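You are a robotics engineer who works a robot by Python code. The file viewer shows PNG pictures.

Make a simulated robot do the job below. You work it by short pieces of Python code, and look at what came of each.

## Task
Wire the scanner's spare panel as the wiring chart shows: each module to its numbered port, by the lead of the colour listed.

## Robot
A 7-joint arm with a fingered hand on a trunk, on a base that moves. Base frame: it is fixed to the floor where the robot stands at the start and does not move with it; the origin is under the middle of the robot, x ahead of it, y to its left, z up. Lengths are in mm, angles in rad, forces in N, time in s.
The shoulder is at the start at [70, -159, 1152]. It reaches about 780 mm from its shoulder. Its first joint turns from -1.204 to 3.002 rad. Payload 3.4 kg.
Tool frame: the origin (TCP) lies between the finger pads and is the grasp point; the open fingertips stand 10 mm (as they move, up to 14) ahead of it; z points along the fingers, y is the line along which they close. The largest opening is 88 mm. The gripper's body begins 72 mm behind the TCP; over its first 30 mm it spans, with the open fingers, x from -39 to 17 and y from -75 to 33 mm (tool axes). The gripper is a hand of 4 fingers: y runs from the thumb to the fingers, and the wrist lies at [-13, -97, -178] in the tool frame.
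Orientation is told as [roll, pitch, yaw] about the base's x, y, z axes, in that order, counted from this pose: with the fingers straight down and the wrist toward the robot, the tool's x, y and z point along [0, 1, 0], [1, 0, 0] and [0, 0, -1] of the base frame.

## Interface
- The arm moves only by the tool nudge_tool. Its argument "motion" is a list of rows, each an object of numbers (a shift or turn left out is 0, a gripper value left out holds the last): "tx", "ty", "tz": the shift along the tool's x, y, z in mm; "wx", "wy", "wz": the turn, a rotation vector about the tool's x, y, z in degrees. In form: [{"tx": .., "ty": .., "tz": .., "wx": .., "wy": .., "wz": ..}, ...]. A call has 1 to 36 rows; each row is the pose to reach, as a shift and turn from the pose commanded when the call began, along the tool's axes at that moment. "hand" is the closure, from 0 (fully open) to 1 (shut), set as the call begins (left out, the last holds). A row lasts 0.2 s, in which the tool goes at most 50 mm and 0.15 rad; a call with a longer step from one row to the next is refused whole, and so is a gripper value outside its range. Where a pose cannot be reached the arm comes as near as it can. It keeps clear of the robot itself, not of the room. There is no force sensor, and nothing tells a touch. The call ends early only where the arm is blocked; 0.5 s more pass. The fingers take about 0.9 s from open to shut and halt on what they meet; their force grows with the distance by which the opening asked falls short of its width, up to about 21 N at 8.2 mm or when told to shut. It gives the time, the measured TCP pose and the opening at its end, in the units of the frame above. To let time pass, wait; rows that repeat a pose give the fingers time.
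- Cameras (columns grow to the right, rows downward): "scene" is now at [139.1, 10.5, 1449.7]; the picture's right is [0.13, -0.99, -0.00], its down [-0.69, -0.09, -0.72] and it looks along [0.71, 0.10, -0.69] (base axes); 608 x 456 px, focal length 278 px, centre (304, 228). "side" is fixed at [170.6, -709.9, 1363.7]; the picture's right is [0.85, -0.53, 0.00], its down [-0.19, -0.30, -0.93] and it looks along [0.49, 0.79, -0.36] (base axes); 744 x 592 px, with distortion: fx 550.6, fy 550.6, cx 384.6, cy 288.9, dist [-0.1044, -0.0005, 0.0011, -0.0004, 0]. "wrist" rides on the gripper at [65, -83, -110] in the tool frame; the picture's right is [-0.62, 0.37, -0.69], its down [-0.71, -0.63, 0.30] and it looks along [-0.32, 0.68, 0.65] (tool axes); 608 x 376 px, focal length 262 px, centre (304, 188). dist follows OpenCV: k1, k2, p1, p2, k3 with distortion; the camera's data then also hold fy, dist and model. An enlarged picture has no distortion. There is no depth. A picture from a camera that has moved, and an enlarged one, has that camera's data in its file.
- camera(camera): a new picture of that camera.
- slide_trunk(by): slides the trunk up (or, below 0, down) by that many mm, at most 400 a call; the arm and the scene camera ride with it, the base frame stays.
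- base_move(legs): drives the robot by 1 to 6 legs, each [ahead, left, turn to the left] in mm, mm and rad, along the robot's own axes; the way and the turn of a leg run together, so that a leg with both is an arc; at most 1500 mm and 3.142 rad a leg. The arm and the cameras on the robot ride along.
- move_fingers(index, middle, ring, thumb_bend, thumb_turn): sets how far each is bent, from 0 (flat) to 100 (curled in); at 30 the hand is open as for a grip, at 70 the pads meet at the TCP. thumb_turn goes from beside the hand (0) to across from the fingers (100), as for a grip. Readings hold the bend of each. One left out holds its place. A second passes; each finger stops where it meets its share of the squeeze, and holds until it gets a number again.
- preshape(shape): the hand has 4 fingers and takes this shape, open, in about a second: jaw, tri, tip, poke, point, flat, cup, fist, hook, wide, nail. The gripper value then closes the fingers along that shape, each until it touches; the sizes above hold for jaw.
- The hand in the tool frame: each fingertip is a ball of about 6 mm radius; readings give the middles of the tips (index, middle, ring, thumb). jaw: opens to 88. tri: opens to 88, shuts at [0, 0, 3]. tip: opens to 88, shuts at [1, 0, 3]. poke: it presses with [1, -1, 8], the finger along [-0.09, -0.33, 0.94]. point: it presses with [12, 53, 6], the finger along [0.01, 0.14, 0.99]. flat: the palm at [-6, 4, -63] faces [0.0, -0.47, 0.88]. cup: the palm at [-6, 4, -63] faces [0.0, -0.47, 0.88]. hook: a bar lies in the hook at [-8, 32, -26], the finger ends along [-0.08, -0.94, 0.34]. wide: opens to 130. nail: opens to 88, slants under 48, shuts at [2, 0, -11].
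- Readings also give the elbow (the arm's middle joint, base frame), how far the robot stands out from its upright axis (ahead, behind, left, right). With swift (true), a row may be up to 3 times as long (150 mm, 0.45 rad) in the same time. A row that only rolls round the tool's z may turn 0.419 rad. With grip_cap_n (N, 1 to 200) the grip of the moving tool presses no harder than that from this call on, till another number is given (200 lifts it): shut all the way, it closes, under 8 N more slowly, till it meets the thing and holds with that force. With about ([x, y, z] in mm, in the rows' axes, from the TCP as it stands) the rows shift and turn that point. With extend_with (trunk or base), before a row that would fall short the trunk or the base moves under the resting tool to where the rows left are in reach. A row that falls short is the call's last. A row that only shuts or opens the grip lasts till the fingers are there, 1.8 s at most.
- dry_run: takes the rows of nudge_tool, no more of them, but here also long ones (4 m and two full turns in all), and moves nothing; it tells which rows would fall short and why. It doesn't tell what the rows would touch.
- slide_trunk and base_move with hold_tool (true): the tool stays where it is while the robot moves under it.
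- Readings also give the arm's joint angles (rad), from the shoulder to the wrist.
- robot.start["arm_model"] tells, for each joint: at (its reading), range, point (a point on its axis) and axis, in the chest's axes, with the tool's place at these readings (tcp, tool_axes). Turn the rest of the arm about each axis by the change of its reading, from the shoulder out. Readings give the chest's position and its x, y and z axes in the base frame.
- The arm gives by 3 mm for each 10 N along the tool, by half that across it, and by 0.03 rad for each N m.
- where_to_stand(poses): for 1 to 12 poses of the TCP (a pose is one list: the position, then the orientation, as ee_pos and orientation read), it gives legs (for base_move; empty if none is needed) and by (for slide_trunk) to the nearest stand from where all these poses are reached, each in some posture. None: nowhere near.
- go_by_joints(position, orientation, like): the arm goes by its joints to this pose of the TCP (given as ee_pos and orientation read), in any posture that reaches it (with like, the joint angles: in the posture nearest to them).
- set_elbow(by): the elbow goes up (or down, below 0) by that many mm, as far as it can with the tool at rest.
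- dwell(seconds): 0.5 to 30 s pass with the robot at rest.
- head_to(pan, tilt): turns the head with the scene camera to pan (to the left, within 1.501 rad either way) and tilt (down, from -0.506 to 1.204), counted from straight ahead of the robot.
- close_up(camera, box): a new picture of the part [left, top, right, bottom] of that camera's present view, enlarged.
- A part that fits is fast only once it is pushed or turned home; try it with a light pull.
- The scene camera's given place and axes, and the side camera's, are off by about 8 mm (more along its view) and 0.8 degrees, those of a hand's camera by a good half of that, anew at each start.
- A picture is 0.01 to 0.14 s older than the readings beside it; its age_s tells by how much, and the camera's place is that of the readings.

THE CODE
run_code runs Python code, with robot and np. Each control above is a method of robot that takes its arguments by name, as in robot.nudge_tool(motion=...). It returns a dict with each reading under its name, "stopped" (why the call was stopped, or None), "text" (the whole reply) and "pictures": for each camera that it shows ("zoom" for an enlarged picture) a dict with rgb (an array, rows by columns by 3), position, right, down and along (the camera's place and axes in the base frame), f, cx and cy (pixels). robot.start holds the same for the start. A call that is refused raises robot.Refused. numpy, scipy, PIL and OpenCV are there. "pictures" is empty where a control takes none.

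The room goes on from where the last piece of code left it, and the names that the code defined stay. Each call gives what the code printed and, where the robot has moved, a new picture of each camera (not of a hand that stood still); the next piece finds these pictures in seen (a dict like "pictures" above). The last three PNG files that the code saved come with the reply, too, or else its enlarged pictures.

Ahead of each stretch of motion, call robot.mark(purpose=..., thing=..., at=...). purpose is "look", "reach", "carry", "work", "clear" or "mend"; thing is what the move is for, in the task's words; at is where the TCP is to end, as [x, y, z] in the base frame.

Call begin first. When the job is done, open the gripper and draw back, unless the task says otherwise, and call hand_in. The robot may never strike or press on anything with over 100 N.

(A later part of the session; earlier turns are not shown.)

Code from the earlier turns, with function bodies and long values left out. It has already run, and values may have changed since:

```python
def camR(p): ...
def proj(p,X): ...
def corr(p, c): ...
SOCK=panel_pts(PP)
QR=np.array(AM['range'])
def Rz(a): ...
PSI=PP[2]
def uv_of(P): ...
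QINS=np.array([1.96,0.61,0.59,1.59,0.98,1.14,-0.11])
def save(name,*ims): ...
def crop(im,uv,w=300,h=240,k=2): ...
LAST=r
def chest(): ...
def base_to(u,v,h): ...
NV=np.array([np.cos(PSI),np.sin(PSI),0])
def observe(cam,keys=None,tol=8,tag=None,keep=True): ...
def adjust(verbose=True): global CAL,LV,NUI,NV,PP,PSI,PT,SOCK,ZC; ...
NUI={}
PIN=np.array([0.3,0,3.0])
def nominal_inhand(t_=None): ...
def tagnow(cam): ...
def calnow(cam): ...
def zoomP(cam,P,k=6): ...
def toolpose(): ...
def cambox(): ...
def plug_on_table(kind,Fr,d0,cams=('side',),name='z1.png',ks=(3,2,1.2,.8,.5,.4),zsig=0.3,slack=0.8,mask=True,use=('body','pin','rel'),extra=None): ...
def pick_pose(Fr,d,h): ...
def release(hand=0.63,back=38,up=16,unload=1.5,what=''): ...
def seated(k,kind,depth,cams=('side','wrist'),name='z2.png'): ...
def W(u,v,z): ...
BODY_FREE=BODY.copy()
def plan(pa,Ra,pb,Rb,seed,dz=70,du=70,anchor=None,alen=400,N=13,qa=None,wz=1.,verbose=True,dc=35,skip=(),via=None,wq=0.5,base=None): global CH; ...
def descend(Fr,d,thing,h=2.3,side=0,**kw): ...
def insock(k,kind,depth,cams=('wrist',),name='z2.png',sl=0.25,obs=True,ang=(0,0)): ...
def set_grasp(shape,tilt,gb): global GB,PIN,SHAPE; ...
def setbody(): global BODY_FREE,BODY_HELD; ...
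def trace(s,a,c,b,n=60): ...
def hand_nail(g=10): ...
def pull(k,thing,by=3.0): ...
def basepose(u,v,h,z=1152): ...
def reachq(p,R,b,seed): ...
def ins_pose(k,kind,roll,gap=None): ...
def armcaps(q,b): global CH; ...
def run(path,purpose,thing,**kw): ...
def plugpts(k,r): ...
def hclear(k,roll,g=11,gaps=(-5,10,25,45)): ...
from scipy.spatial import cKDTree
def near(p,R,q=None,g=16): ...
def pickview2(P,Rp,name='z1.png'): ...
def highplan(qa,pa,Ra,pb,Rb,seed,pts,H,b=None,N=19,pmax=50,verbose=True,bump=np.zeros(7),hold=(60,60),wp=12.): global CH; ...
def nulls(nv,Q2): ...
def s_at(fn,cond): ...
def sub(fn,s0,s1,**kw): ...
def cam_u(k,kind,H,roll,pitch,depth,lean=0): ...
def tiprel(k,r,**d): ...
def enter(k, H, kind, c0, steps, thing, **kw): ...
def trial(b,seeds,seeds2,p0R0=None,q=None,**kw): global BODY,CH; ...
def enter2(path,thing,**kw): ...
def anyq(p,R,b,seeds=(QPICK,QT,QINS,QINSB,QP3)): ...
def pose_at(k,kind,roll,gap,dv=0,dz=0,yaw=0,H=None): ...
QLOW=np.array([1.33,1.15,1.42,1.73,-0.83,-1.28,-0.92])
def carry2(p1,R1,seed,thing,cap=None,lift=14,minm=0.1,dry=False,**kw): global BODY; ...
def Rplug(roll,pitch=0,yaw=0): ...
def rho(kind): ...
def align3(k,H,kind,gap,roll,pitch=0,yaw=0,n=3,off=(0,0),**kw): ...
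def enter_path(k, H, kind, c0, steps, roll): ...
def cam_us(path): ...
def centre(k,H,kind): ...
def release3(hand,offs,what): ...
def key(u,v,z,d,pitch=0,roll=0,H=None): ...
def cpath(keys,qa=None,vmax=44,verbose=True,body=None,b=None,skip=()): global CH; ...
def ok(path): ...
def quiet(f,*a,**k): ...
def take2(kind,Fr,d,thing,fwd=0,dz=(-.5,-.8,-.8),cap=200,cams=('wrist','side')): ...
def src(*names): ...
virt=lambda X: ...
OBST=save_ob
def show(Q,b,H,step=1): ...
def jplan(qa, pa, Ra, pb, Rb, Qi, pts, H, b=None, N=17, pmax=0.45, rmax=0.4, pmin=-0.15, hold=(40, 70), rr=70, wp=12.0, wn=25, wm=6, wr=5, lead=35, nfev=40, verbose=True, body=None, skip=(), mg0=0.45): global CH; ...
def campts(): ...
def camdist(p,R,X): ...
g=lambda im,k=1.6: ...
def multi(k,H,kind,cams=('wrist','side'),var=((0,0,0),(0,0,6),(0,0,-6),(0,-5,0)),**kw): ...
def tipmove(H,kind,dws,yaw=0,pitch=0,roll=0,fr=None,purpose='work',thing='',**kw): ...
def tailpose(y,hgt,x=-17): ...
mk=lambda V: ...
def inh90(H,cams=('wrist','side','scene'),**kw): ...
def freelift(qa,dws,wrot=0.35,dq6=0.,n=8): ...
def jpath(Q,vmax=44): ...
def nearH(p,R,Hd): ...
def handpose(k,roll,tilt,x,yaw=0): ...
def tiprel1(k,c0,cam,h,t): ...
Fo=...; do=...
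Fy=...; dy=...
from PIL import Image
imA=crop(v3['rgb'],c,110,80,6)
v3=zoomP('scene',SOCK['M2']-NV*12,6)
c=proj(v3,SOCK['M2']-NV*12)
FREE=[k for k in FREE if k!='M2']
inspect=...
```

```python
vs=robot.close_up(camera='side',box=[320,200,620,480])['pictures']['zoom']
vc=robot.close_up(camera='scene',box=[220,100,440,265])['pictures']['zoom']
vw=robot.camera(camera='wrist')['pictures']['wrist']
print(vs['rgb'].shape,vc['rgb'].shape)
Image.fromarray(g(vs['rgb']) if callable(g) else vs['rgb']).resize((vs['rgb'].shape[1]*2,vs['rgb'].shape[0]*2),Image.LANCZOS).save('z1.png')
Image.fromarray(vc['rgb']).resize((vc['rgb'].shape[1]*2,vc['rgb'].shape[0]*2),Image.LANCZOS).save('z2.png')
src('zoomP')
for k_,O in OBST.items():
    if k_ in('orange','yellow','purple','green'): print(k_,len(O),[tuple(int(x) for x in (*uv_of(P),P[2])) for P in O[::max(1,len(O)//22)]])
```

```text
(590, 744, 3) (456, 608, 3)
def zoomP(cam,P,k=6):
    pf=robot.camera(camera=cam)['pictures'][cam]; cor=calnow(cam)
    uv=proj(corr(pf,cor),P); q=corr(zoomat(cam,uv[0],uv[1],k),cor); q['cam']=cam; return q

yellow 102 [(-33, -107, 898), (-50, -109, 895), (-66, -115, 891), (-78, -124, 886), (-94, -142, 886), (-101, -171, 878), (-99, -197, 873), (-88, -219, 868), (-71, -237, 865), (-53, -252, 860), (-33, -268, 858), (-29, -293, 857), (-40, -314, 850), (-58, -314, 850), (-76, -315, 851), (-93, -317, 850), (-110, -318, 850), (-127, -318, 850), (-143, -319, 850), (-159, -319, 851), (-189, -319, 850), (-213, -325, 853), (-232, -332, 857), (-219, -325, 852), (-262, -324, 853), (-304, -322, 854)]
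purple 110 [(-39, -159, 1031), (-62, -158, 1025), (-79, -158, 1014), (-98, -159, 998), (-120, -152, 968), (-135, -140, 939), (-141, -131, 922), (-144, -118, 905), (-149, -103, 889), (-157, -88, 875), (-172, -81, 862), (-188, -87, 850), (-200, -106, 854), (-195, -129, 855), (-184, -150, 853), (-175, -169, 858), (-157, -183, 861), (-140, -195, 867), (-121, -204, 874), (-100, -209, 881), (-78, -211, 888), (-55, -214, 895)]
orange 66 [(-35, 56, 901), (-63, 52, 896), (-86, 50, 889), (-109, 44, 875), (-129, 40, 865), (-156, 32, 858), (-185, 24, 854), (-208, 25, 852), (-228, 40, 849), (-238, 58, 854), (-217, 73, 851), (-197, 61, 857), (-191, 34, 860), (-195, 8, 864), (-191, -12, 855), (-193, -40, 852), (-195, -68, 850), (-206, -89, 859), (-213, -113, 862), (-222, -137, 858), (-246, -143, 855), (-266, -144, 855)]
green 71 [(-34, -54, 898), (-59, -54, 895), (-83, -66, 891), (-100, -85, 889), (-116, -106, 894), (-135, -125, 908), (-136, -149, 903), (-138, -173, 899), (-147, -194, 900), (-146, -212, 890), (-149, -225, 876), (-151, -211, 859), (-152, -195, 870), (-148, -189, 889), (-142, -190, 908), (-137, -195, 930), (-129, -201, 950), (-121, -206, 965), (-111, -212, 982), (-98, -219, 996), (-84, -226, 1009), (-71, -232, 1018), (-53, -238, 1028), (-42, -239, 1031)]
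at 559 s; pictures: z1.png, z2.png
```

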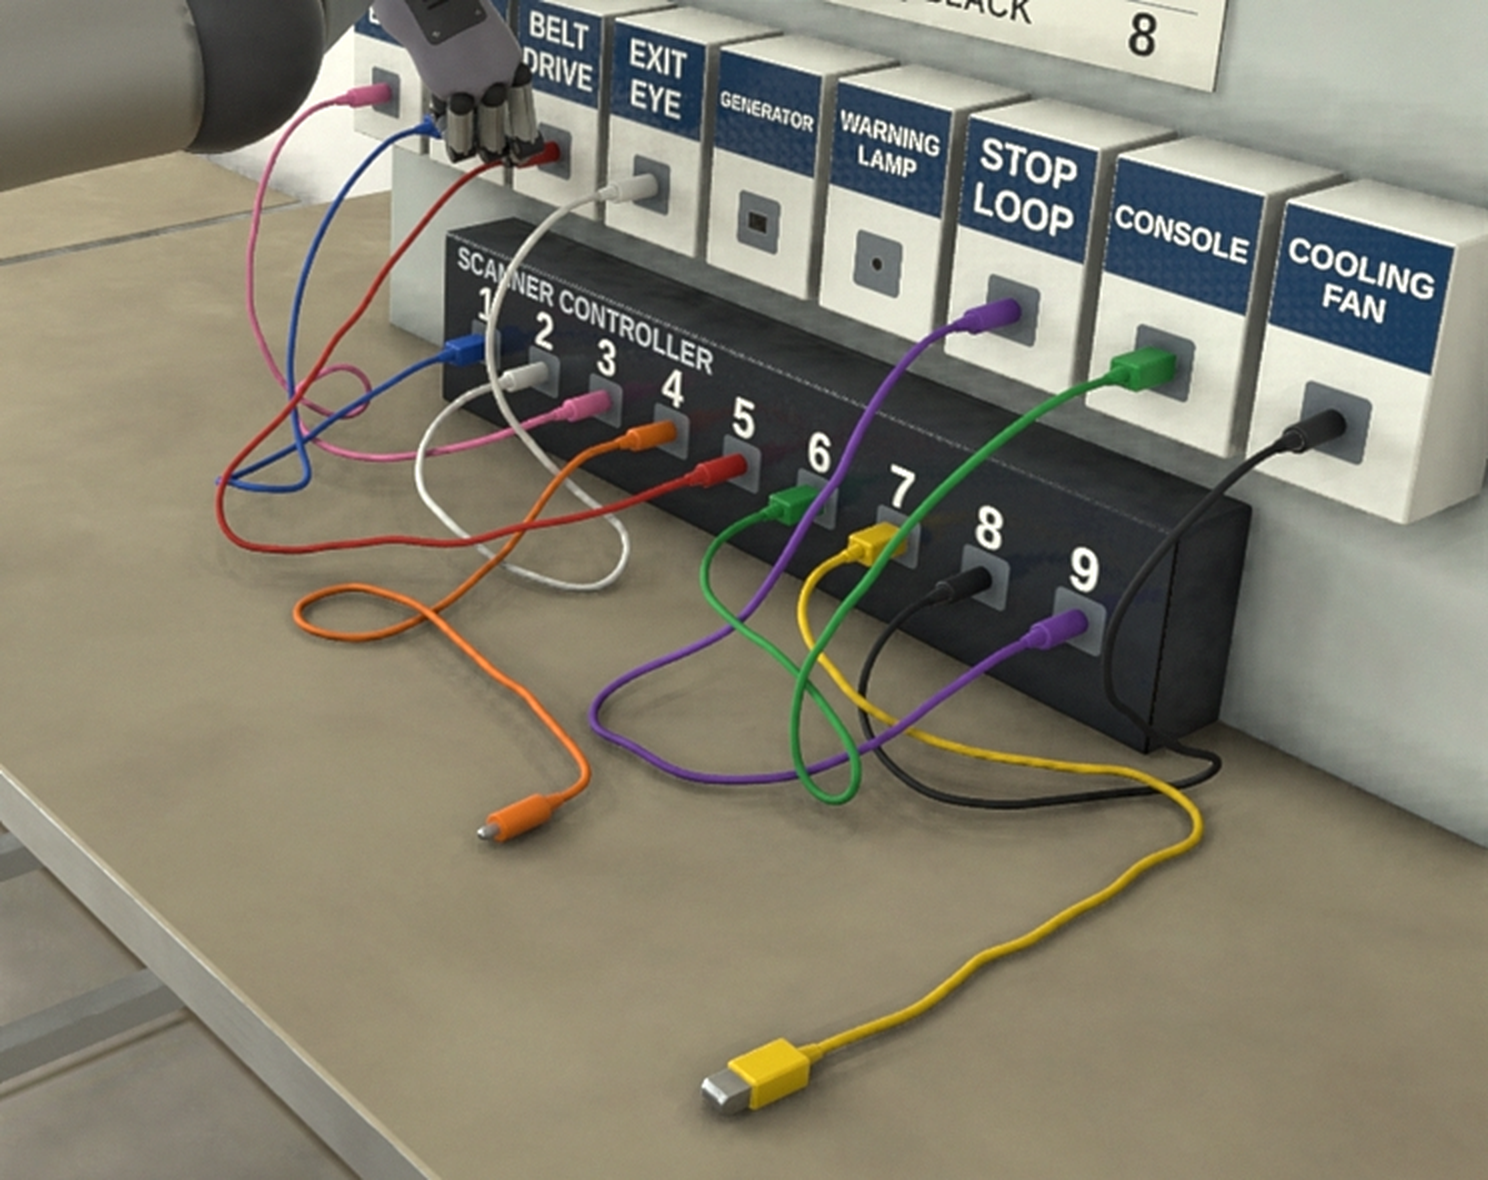

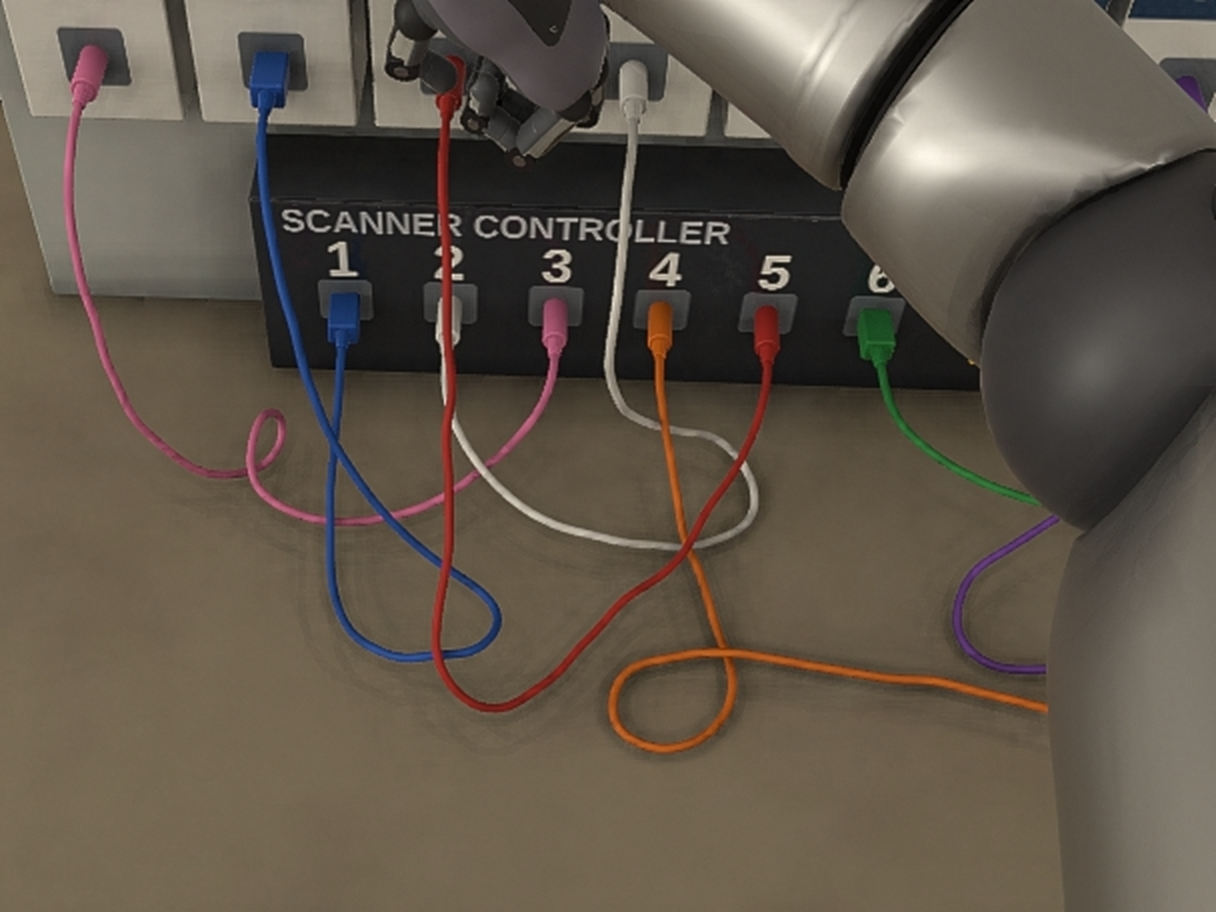

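```python
s_=corr(vs,calnow('side')); c_=corr(vc,calnow('scene'))
a=np.array([(505,160),(460,187),(420,230),(380,280),(345,335),(305,385),(265,432),(232,470),(219,505),(228,535),(260,549),(330,546),(400,541),(470,540),(540,525),(600,510),(660,488),(695,478)])/2
b=np.array([(446,115),(443,170),(445,240),(450,310),(451,390),(448,470),(447,560),(438,620),(440,665),(465,700),(500,708),(540,688),(585,645),(625,600),(680,560),(710,505),(750,440),(767,362)])/2
OBST['red']=trace(s_,a,c_,b)
OBST['plugs']=np.r_[OBST['plugs'],plugpts('M2',5.9)]
Fo,do=plug_on_table('fat',Fo,do,cams=('side','wrist'),slack=3)
print(uv_of(Fo),np.degrees(do-PSI))
set_grasp('nail',33,19); setbody(); HAND=hand_nail(16)
for bb in (chest(),basepose(-700,-40,.45),basepose(-730,-20,.45),basepose(-756,-30,.5)):
    print('base',uv_of(bb[0]).round())
    set_grasp('nail',33,19)
    for sd in (QLOW,[1.3,1.8,1.5,1.3,-.9,-1.7,-.9]):
        m,q=reachq(*pick_pose(Fo,do,1),bb,sd); print('  orange pick %.2f'%m,q.round(2))
    for ro in (0,15):
        m,q=reachq(*ins_pose('M5','fat',ro),bb,QINS); print('  M5',ro,'%.2f'%m,q.round(2))
    set_grasp('tip',38,19)
    for sd in (QLOW,[1.3,1.8,1.5,1.3,-.9,-1.7,-.9]):
        m,q=reachq(*pick_pose(Fy,dy,2),bb,sd); print('  yellow pick %.2f'%m,q.round(2))
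    m,q=reachq(*ins_pose('M4','usb',0),bb,QINS); print('  M4 %.2f'%m,q.round(2))
set_grasp('nail',33,19); setbody(); print(QR.T, QLOW, QINS)
```

```text
[(-33, 160, 1030), (-76, 160, 1012), (-108, 156, 990), (-135, 153, 965), (-161, 153, 939), (-192, 153, 912), (-220, 154, 882), (-226, 122, 866), (-197, 91, 870), (-164, 67, 872), (-133, 38, 879), (-97, 20, 886), (-57, 7, 895)]
plug [640.67 -65.77 855.43] uv [-277. -146.] deg 187.3 scale 0.007 slack [0.14 1.31] sd [0.28 0.37 0.29 0.  ] rms 0.68 181
[-277.314 -146.408] 183.73920597084995
base [-755.  100.]
  orange pick 0.32 [ 1.45  1.28  0.97  0.82 -0.5  -1.69 -1.66]
  orange pick 0.32 [ 1.46  1.28  0.95  0.82 -0.49 -1.69 -1.66]
  M5 0 0.74 [ 2.2   0.86  0.5   1.19  1.29  1.27 -0.57]
  M5 15 0.76 [ 2.17  1.03  0.73  1.19  1.32  1.25 -0.65]
  yellow pick -1.00 [ 1.27  1.27  0.44  0.31  0.   -1.96 -2.03]
  yellow pick -1.00 [ 1.37  1.24  0.1   0.43  0.21 -1.86 -2.19]
  M4 0.71 [ 2.2   0.68  0.47  1.25  1.35  1.3  -0.36]
base [-700.  -40.]
  orange pick 0.71 [ 1.49  1.35  1.13  1.5  -0.67 -1.29 -1.2 ]
  orange pick 0.72 [ 1.5   1.35  1.11  1.5  -0.67 -1.29 -1.21]
  M5 0 0.64 [ 2.2   0.47  0.48  1.33  1.54  1.37 -0.29]
  M5 15 0.68 [ 2.19  0.7   0.68  1.4   1.47  1.33 -0.27]
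  yellow pick 0.36 [ 1.37  1.57  1.17  1.18 -0.65 -1.65 -1.48]
  yellow pick 0.36 [ 1.4   1.57  1.15  1.18 -0.65 -1.65 -1.48]
  M4 0.58 [ 2.13  0.28  0.54  1.22  1.59  1.43 -0.19]
base [-730.  -20.]
  orange pick 0.62 [ 1.5   1.27  1.09  1.3  -0.61 -1.39 -1.3 ]
  orange pick 0.62 [ 1.52  1.27  1.07  1.3  -0.6  -1.38 -1.3 ]
  M5 0 0.66 [ 2.12  0.5   0.51  1.18  1.51  1.34 -0.4 ]
  M5 15 0.71 [ 2.12  0.7   0.71  1.24  1.47  1.29 -0.39]
  yellow pick 0.25 [ 1.45  1.41  0.99  0.88 -0.54 -1.75 -1.61]
  yellow pick 0.26 [ 1.47  1.41  0.96  0.88 -0.53 -1.75 -1.61]
  M4 0.61 [ 2.06  0.31  0.56  1.09  1.55  1.4  -0.29]
base [-756.  -30.]
  orange pick 0.58 [ 1.49  1.24  1.08  1.18 -0.56 -1.43 -1.33]
  orange pick 0.58 [ 1.51  1.24  1.05  1.18 -0.55 -1.42 -1.34]
  M5 0 0.67 [ 2.05  0.52  0.54  1.01  1.51  1.34 -0.49]
  M5 15 0.72 [ 2.06  0.69  0.72  1.09  1.49  1.28 -0.47]
  yellow pick 0.20 [ 1.4   1.34  0.94  0.7  -0.43 -1.8  -1.66]
  yellow pick 0.21 [ 1.42  1.33  0.91  0.7  -0.42 -1.8  -1.67]
  M4 0.60 [ 1.98  0.33  0.59  0.91  1.53  1.4  -0.38]
[[-1.152 -0.401 -2.566  0.035 -2.862 -2.007 -3.002]
 [ 2.967  2.566  2.566  2.513  2.862  2.007  3.002]] [ 1.33  1.15  1.42  1.73 -0.83 -1.28 -0.92] [ 1.96  0.61  0.59  1.59  0.98  1.14 -0.11]
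at 559 s; pictures: z1.png
```

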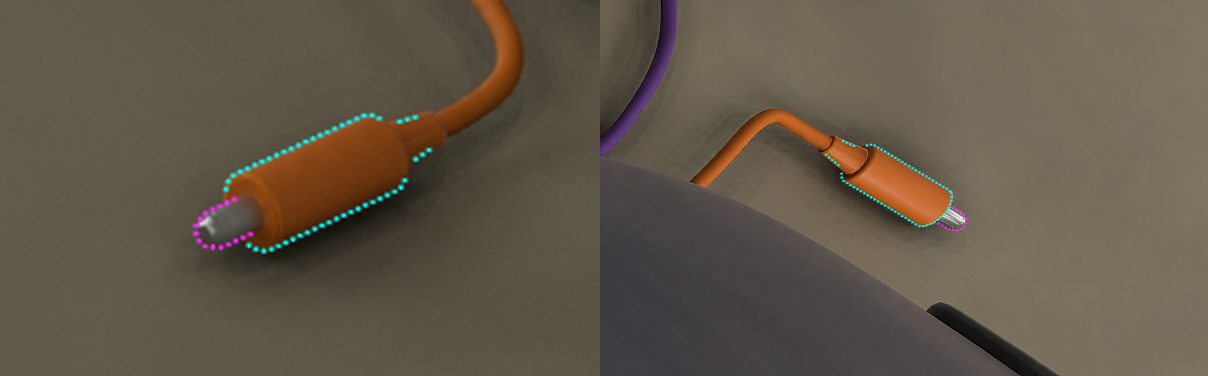

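```python
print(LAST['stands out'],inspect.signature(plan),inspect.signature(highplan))
B6=basepose(-700,-50,.45,chest()[0][2]); b0=chest()
ph,Rh=pick_pose(Fo,do,85)
m,qh=reachq(ph,Rh,B6,QLOW); print(m,qh.round(2))
pv=b0[0]+b0[1]@B6[1].T@(ph-B6[0]); Rv=b0[1]@B6[1].T@Rh
print(uv_of(pv),pv[2])
pa,Ra=toolpose(); qa=np.array(LAST['joint angles']); Hn=nominal_inhand()
print(uv_of(pa+Ra@PIN),(pa+Ra@PIN)[2],qa)
Qi=[qa,[1.5,1.3,1.55,1.8,0.6,1.4,-0.4],[1.45,1.9,1.35,2.0,-0.1,0.0,-0.4],[1.55,1.7,1.25,1.6,-0.5,-1.1,-0.9],qh]
path=jplan(qa,pa,Ra,pv,Rv,Qi,[W(-130,160,1100),W(-270,80,1080)],Hn,body=BODY_FREE,wp=40,lead=50,pmax=1.4,pmin=-1.4,rmax=1.1,hold=(30,30))
```

```text
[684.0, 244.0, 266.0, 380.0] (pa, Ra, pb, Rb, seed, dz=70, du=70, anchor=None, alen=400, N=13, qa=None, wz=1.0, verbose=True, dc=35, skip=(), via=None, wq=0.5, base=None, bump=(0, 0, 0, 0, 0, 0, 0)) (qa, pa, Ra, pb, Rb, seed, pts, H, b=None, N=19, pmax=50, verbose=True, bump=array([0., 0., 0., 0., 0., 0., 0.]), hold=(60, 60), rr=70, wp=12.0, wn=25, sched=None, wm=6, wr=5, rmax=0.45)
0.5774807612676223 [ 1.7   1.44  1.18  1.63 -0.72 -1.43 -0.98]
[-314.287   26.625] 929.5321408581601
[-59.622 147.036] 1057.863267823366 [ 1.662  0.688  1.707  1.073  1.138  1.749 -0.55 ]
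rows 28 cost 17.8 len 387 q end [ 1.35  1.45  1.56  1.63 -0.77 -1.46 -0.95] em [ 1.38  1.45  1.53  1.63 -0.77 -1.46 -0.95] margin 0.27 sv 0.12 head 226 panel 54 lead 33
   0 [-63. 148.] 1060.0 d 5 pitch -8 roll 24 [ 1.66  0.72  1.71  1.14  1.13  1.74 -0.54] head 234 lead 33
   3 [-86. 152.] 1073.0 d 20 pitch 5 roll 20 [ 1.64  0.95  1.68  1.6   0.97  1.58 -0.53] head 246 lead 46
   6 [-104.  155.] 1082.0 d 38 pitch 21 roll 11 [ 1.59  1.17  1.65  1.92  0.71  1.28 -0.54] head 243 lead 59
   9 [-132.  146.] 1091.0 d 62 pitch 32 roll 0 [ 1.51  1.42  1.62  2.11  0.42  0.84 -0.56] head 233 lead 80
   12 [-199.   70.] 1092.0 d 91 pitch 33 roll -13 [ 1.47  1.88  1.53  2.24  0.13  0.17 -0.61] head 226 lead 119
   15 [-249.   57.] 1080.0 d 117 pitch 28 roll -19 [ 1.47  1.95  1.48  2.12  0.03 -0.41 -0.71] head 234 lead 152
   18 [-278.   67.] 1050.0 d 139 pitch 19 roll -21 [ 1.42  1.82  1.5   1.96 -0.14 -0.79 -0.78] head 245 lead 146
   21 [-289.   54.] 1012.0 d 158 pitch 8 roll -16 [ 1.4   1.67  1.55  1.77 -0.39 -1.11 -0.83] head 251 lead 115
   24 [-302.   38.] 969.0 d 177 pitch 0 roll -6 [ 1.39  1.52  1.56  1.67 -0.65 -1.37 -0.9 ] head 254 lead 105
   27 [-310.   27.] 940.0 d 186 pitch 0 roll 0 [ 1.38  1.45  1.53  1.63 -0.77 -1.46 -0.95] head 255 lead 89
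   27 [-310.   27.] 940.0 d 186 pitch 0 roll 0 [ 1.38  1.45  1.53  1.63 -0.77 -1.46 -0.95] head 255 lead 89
at 559 s; pictures: none, as the robot has not moved
```

```python
for f in (0,.33,.66,1):
    bb=basepose(-755+55*f,100-150*f,.5-.05*f,b0[0][2]); p_=bb[0]+bb[1]@B6[1].T@(ph-B6[0]); R_=bb[1]@B6[1].T@Rh
    P=armcaps(jplan.em[-1],bb); X=p_+BODY_FREE[:,:3]@R_.T; tr=cKDTree(np.concatenate(list(OBST.values())))
    print(f,uv_of(p_).round(),(tr.query(X)[0]-BODY_FREE[:,3]).min().round(),'wrist',uv_of(P[5]).round(),P[5][2].round(),'elbow',uv_of(P[3]).round(),P[3][2].round(), 'max u',max(uv_of(x)[0]+r for x,r in zip(X,BODY_FREE[:,3])).round())
for h in (24,1): print(h,near(*pick_pose(Fo,do,h),q=QLOW))
print(ok(path))
```

```text
0 [-314.   26.] 90.0 wrist [-196.  -57.] 1073.0 elbow [-433. -216.] 1140.0 max u -145.0
0.33 [-297.  -30.] 68.0 wrist [-180. -116.] 1073.0 elbow [-421. -271.] 1140.0 max u -130.0
0.66 [-280.  -87.] 47.0 wrist [-165. -175.] 1073.0 elbow [-408. -326.] 1140.0 max u -115.0
1 [-263. -145.] 33.0 wrist [-149. -235.] 1073.0 elbow [-395. -382.] 1140.0 max u -99.0
24 {'purple': (27, (-13, -62, -130, 45)), 'orange': (15, (-23, 22, -30, 7)), 'green': (2, (-13, -97, -178, 48)), 'arm': 3}
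1 {'black': (30, (-13, -97, -178, 48)), 'purple': (17, (-24, 21, -40, 7)), 'orange': (-3, (-22, 0, -32, 6)), 'green': (-7, (-13, -97, -178, 48)), 'arm': -4}
True
at 559 s; pictures: scene, wrist, side
```

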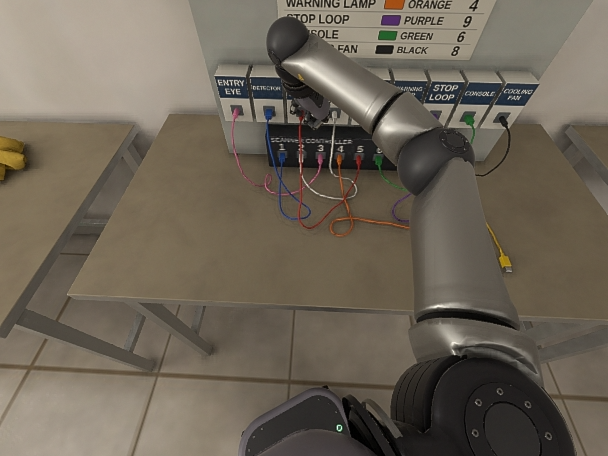

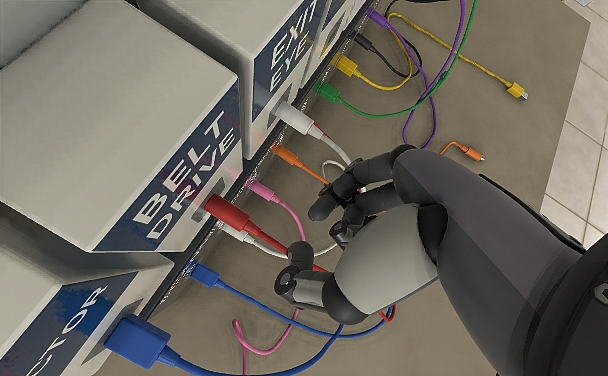

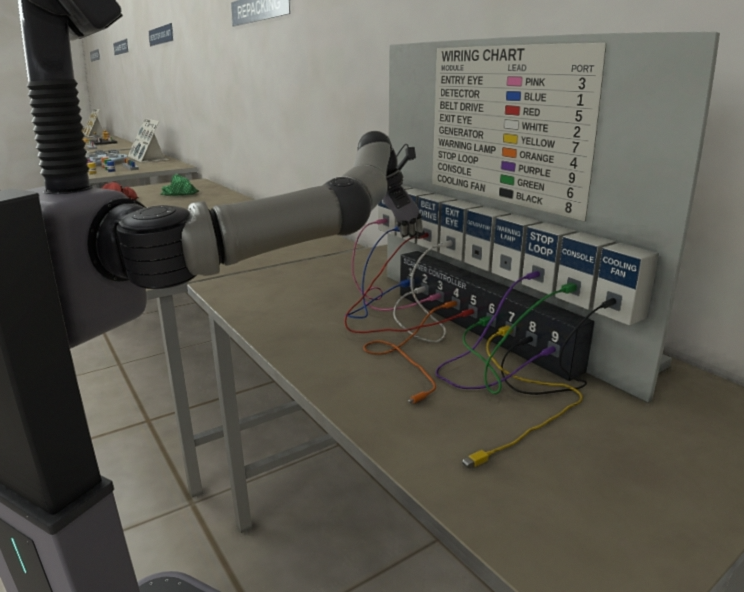

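```python
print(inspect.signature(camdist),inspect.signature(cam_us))
for tl in (33,30,28):
    set_grasp('nail',tl,19); setbody()
    print(tl,near(*pick_pose(Fo,do,1),q=QLOW))
for tl in (30,22,16):
    set_grasp('nail',tl,19); setbody()
    for ro in (0,12,25):
        p_,R_=ins_pose('M5','fat',ro)
        print(tl,ro,'camdist',np.round(camdist(p_,R_),1),hclear('M5',ro),reachq(p_,R_,B6,QINS)[0].round(2))
set_grasp('nail',29,19); setbody()
```

```text
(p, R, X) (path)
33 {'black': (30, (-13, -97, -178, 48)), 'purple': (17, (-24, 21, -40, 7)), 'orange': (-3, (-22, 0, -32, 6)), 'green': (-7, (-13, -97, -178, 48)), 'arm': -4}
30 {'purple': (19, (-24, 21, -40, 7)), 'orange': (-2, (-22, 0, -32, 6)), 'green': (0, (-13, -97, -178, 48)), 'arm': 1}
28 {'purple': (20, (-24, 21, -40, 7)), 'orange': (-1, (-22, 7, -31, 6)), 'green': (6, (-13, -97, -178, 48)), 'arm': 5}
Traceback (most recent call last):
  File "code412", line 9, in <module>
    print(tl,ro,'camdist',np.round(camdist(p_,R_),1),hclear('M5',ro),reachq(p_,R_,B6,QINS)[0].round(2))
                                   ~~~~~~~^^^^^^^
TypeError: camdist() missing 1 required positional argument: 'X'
at 559 s; pictures: none, as the robot has not moved
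```

```python
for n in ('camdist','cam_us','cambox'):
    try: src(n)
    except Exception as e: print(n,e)
p_,R_=toolpose(); CB=np.array([R_.T@(x-p_) for x in cambox()]); print(CB.round())
def camclr(p,R):
    X=p+CB@R.T; u=(X-SOCK['P5'])@NV; z=X[:,2]
    d1=np.hypot(np.maximum(-u,0),np.maximum(z-1114,0)); return round(float(d1.min()),1),round(float(52-u.max()),1)
for tl in (30,22,16):
    set_grasp('nail',tl,19); setbody()
    for ro in (0,12,25):
        p_,R_=ins_pose('M5','fat',ro)
        print(tl,ro,'cam',camclr(p_,R_),hclear('M5',ro),reachq(p_,R_,B6,QINS)[0].round(2))
set_grasp('nail',30,19); setbody()
```

```text
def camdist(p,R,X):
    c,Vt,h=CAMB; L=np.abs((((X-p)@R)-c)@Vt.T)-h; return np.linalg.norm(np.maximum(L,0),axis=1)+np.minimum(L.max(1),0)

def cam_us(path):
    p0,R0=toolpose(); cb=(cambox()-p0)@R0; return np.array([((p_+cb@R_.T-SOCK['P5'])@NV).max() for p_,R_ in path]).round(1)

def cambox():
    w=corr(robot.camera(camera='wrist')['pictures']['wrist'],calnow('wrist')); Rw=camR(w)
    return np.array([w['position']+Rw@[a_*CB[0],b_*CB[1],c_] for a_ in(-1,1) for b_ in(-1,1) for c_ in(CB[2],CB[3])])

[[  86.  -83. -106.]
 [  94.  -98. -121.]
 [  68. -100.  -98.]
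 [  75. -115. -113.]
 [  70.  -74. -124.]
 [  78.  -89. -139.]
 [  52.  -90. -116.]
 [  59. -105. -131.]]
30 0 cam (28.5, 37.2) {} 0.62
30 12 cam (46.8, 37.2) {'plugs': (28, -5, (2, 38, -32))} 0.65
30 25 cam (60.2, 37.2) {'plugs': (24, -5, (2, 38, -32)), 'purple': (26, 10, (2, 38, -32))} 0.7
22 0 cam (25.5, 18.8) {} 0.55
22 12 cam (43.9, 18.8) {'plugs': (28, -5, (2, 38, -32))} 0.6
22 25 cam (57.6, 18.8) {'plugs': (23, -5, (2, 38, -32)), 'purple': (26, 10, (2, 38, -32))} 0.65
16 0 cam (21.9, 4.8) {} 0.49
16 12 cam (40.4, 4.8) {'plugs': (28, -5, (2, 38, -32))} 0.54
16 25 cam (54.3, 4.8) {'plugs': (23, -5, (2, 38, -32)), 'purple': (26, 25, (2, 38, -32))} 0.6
at 559 s; pictures: none, as the robot has not moved
```

```python
CBT=CB.copy(); ax=CBT[1]-CBT[0]; ax/=np.linalg.norm(ax)
w_=corr(robot.camera(camera='wrist')['pictures']['wrist'],calnow('wrist')); p_,R_=toolpose(); cp=R_.T@(w_['position']-p_); al=R_.T@camR(w_)[:,2]
CB=(np.linalg.norm(CBT[0]-CBT[4])/2,np.linalg.norm(CBT[0]-CBT[2])/2,float((CBT[0]-cp)@al),float((CBT[1]-cp)@al)); print(np.round(CB,2),np.abs(np.array([R_.T@(x-p_) for x in cambox()])-CBT).max())
def camclr(p,R):
    X=p+CBT@R.T; u=(X-SOCK['P5'])@NV; z=X[:,2]
    d1=np.hypot(np.maximum(-u,0),np.maximum(z-1114,0)); return round(float(d1.min()),1),round(float(52-u.max()),1)
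set_grasp('nail',30,19); setbody()
ph,Rh=pick_pose(Fo,do,80)
m,qh=reachq(ph,Rh,B6,QLOW)
pv=b0[0]+b0[1]@B6[1].T@(ph-B6[0]); Rv=b0[1]@B6[1].T@Rh
pa,Ra=toolpose(); qa=np.array(LAST['joint angles']); Hn=nominal_inhand()
path=jplan(qa,pa,Ra,pv,Rv,jplan.Q,[W(-130,160,1100),W(-270,80,1080)],Hn,body=BODY_FREE,wp=40,lead=50,pmax=1.4,pmin=-1.4,rmax=1.1,hold=(30,30),verbose=False)
if ok(path):
    run(path,'reach','orange lead, free plug')
    print(np.round(jplan.em[-1],2))
```

```text
[ 13.  13.  -4. -26.] 1.5631940186722204e-13
rows 28 cost 17.7 len 391 q end [ 1.36  1.47  1.55  1.67 -0.79 -1.41 -0.97] em [ 1.39  1.47  1.52  1.67 -0.79 -1.41 -0.97] margin 0.27 sv 0.13 head 225 panel 55 lead 33
t 566.2 pos [594.0, 105.2, 923.7] ori [0.529, -0.005, 1.752] gap 18.7 q [1.391, 1.466, 1.511, 1.669, -0.787, -1.408, -0.974] elbow [484.7, -150.6, 1141.6] chest [148.4, 149.5, 1153.2] tips [2.0, 15.6, -11.4] [1.9, -16.5, -12.2]  ["joints allow a turn about the tool's z of: [4.887, -1.047]"]
   err [ 0.52  0.49 -0.61] [0.19 0.26 0.23]
[ 1.39  1.47  1.52  1.67 -0.79 -1.41 -0.97]
at 566 s; pictures: scene, wrist, side
```

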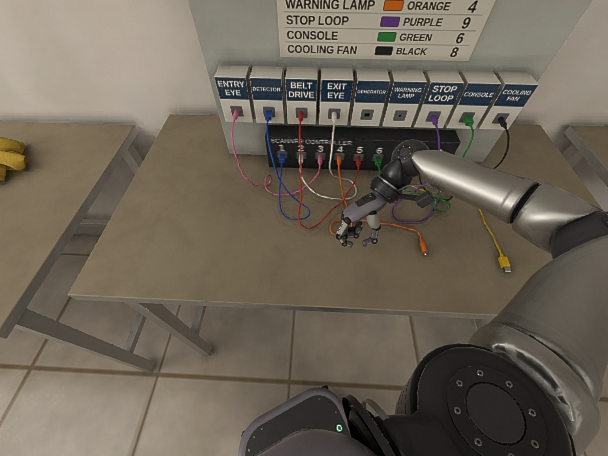

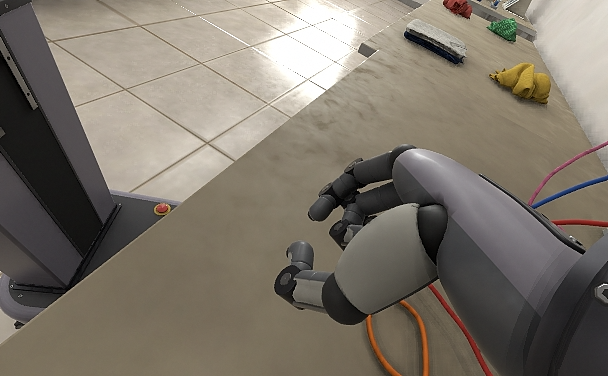

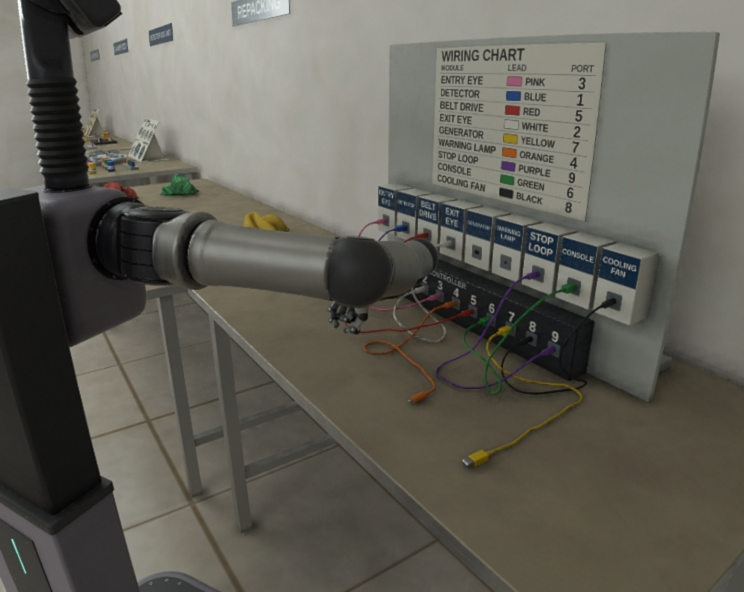

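```python
robot.mark(purpose='reach',thing='orange lead, free plug',at=ph.tolist())
r=base_to(-700,-50,.45); print(r['stopped'])
print((toolpose()[0]-ph).round(1))
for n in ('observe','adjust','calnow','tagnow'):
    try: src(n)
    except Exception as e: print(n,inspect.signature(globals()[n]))
```

```text
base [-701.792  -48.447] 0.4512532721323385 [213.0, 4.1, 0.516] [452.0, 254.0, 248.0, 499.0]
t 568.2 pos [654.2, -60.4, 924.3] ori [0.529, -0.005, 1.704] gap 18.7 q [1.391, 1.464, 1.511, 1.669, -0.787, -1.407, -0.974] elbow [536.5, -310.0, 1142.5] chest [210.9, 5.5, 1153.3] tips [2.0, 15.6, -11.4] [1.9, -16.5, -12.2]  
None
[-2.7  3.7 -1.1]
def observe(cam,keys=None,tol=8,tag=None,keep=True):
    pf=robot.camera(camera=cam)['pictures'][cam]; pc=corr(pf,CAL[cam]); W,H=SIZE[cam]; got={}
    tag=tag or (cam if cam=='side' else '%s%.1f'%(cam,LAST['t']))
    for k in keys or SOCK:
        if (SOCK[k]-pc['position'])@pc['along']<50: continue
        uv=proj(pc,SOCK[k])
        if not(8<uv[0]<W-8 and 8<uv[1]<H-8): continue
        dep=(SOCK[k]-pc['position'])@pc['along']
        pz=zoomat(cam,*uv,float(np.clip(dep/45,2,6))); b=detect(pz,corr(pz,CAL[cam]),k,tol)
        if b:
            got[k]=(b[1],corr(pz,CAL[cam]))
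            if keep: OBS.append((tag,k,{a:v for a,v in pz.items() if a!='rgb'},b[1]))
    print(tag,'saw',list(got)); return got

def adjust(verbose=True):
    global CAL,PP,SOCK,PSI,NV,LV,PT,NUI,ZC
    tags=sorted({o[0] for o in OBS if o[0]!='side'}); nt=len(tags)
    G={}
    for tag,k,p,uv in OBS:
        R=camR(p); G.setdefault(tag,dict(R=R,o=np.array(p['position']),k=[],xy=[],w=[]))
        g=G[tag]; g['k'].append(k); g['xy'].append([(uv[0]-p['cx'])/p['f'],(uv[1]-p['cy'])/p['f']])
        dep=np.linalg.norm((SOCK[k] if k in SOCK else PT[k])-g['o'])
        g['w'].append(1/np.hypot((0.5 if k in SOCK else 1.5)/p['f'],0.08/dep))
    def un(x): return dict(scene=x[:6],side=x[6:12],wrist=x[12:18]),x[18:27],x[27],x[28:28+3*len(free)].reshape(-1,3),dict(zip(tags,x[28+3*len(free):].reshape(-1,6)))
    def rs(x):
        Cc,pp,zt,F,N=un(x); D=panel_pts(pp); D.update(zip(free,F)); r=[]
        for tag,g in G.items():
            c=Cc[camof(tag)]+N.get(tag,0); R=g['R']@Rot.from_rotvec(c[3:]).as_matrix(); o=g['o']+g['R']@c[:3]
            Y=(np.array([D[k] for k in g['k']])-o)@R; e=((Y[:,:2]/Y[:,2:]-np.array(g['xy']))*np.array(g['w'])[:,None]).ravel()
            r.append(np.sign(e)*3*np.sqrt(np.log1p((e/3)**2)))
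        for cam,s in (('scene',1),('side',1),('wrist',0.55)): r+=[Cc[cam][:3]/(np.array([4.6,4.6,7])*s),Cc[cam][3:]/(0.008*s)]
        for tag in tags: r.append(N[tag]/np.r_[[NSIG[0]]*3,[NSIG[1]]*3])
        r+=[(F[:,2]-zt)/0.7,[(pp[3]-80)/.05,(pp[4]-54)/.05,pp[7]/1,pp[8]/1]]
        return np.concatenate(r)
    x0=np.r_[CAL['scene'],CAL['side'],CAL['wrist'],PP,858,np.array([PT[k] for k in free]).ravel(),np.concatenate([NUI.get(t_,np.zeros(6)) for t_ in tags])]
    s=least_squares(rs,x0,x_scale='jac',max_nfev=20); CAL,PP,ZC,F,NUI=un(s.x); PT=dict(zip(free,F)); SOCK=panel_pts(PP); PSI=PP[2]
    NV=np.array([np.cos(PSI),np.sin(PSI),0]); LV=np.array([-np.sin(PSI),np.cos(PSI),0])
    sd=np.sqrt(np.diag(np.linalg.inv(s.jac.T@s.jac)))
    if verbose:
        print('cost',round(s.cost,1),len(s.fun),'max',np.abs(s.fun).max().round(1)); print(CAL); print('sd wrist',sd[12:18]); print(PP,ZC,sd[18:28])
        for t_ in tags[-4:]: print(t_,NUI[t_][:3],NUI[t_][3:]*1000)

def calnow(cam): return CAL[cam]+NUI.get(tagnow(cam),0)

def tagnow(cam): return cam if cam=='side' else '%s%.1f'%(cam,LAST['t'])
at 568 s; pictures: scene, wrist, side
```

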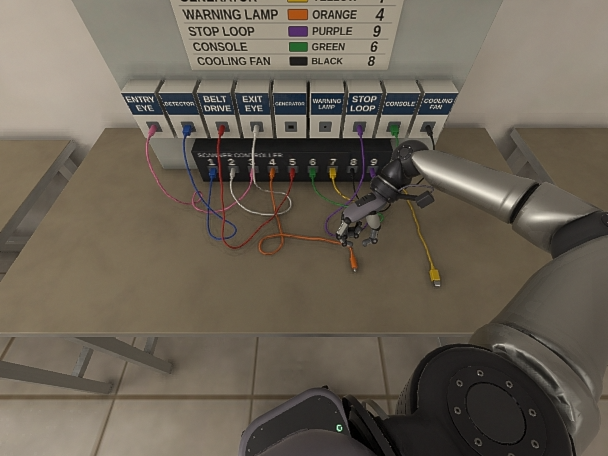

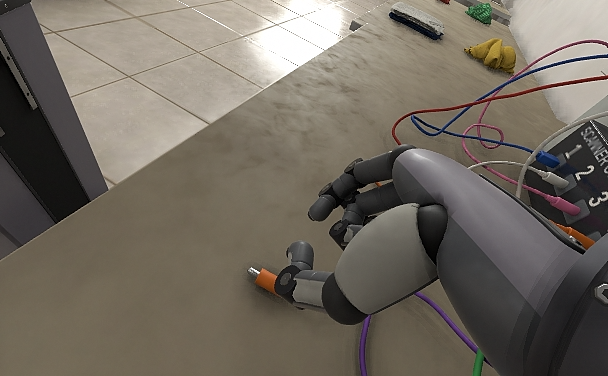

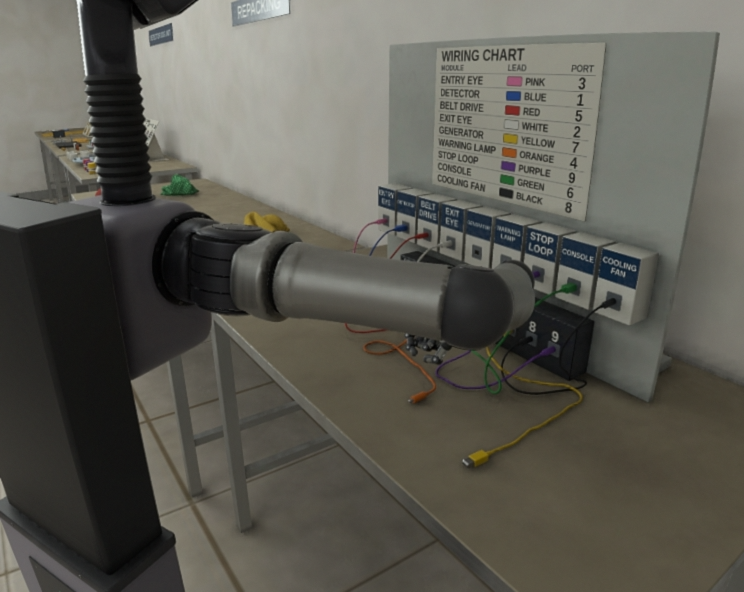

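```python
got=observe('scene',keys=FREE,tol=6)
if got: adjust(False)
print(NUI.get(tagnow('scene')))
Fo,do=plug_on_table('fat',Fo,do,cams=('side','scene'),slack=2)
descend(Fo,do,'orange lead, free plug',h=22)
F2,d2=plug_on_table('fat',Fo,do,cams=('wrist','side','scene'),slack=2)
```

```text
scene568.2 saw ['M4', 'M5']
[ 0.013  0.002 -0.004 -0.     0.    -0.   ]
plug [640.67 -65.84 855.45] uv [-277. -146.] deg 187.5 scale 0.006 slack [-0.34  0.02] sd [0.28 0.37 0.29 0.  ] rms 0.67 158
t 569.7 pos [656.6, -63.6, 868.3] ori [0.522, 0.003, 1.705] gap 18.7 q [1.316, 1.403, 1.426, 1.585, -0.782, -1.309, -1.103] elbow [546.8, -301.4, 1130.1] chest [211.3, 5.0, 1153.3] tips [2.0, 15.6, -11.4] [1.9, -16.5, -12.2]  ["joints allow a turn about the tool's z of: [5.061, -1.92]"]
   err [1.09 0.29 1.23] [-0.16 -0.11  0.19]
   cam err [-0.7  -0.4   1.05]
plug [639.87 -65.54 855.59] uv [-278. -146.] deg 187.6 scale 0.008 slack [ 0.81  0.06 -0.05 -0.53] sd [0.06 0.17 0.28 0.  ] rms 0.62 214
at 570 s; pictures: scene, wrist, side, z1.png
```

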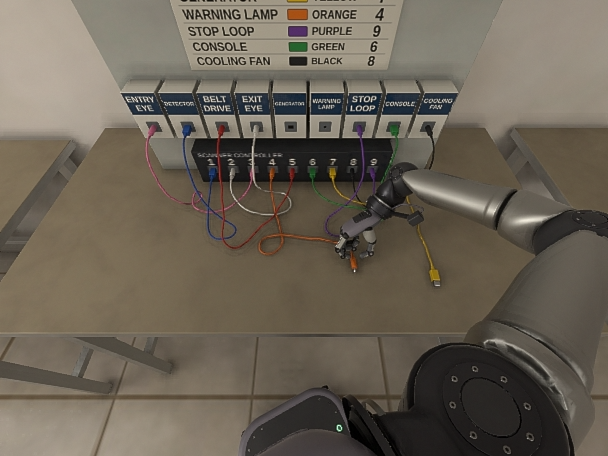

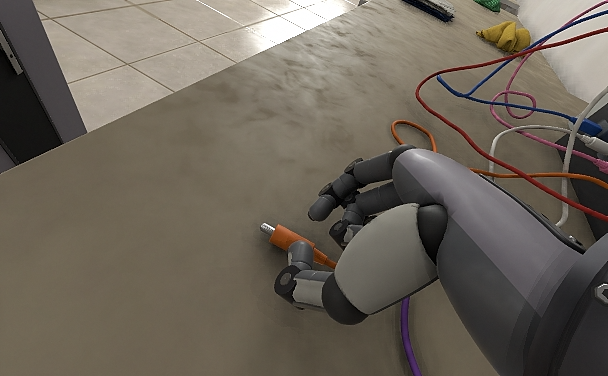

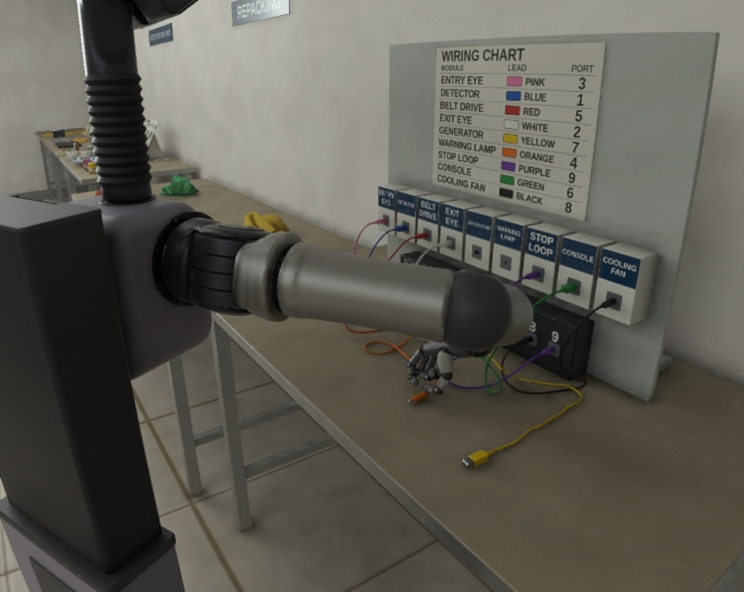

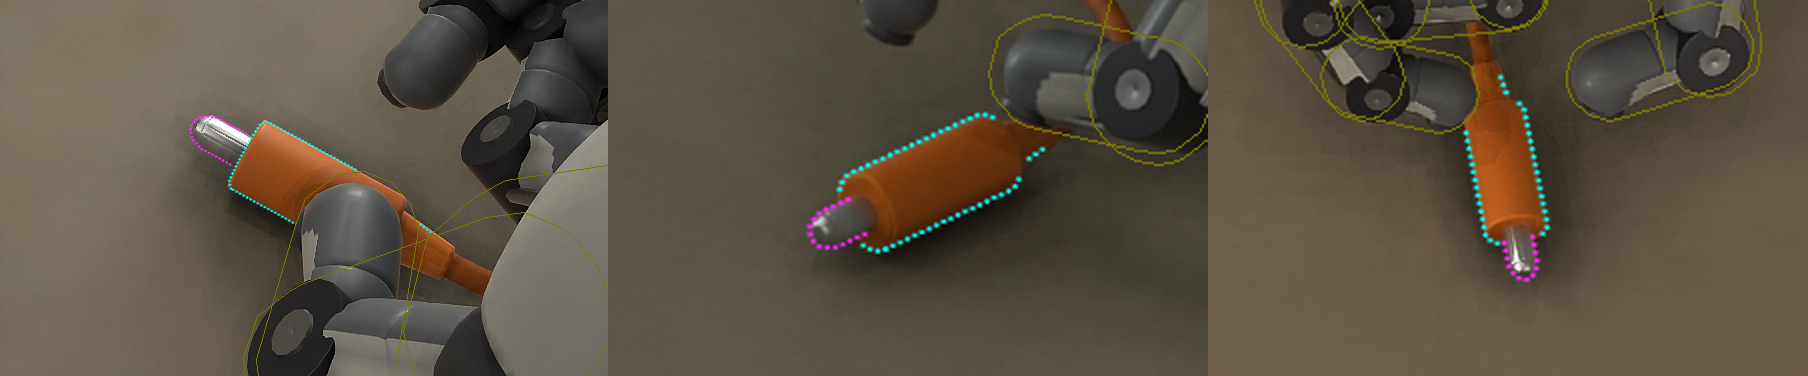

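```python
Fo,do=F2,d2
descend(Fo,do,'orange lead, free plug',h=1.0)
F2,d2=plug_on_table('fat',Fo,do,cams=('wrist','side','scene'),slack=2,name='z2.png')
mid=pickview2(F2,Rz(d2)); print(mid)
```

```text
t 570.9 pos [657.2, -64.1, 846.4] ori [0.522, 0.003, 1.705] gap 18.7 q [1.283, 1.37, 1.396, 1.546, -0.77, -1.269, -1.152] elbow [550.6, -290.0, 1123.5] chest [211.2, 5.0, 1153.3] tips [2.0, 15.6, -11.4] [1.9, -16.5, -12.2]  ["joints allow a turn about the tool's z of: [5.061, -1.92]"]
   err [ 2.49 -0.55  0.18] [-0.16 -0.11  0.05]
   cam err [1.52 0.2  0.47]
plug [642.2  -64.01 855.71] uv [-276. -145.] deg 183.9 scale 0.016 slack [ 0.34 -0.19  1.32  0.16] sd [0.07 0.19 0.27 0.  ] rms 1.20 237
index,thumb in plug [-17.  -15.5   1.8] [-19.5  16.5   2.5]
[-18.264   0.461   2.179]
at 571 s; pictures: scene, wrist, side, z2.png, z1.png
```

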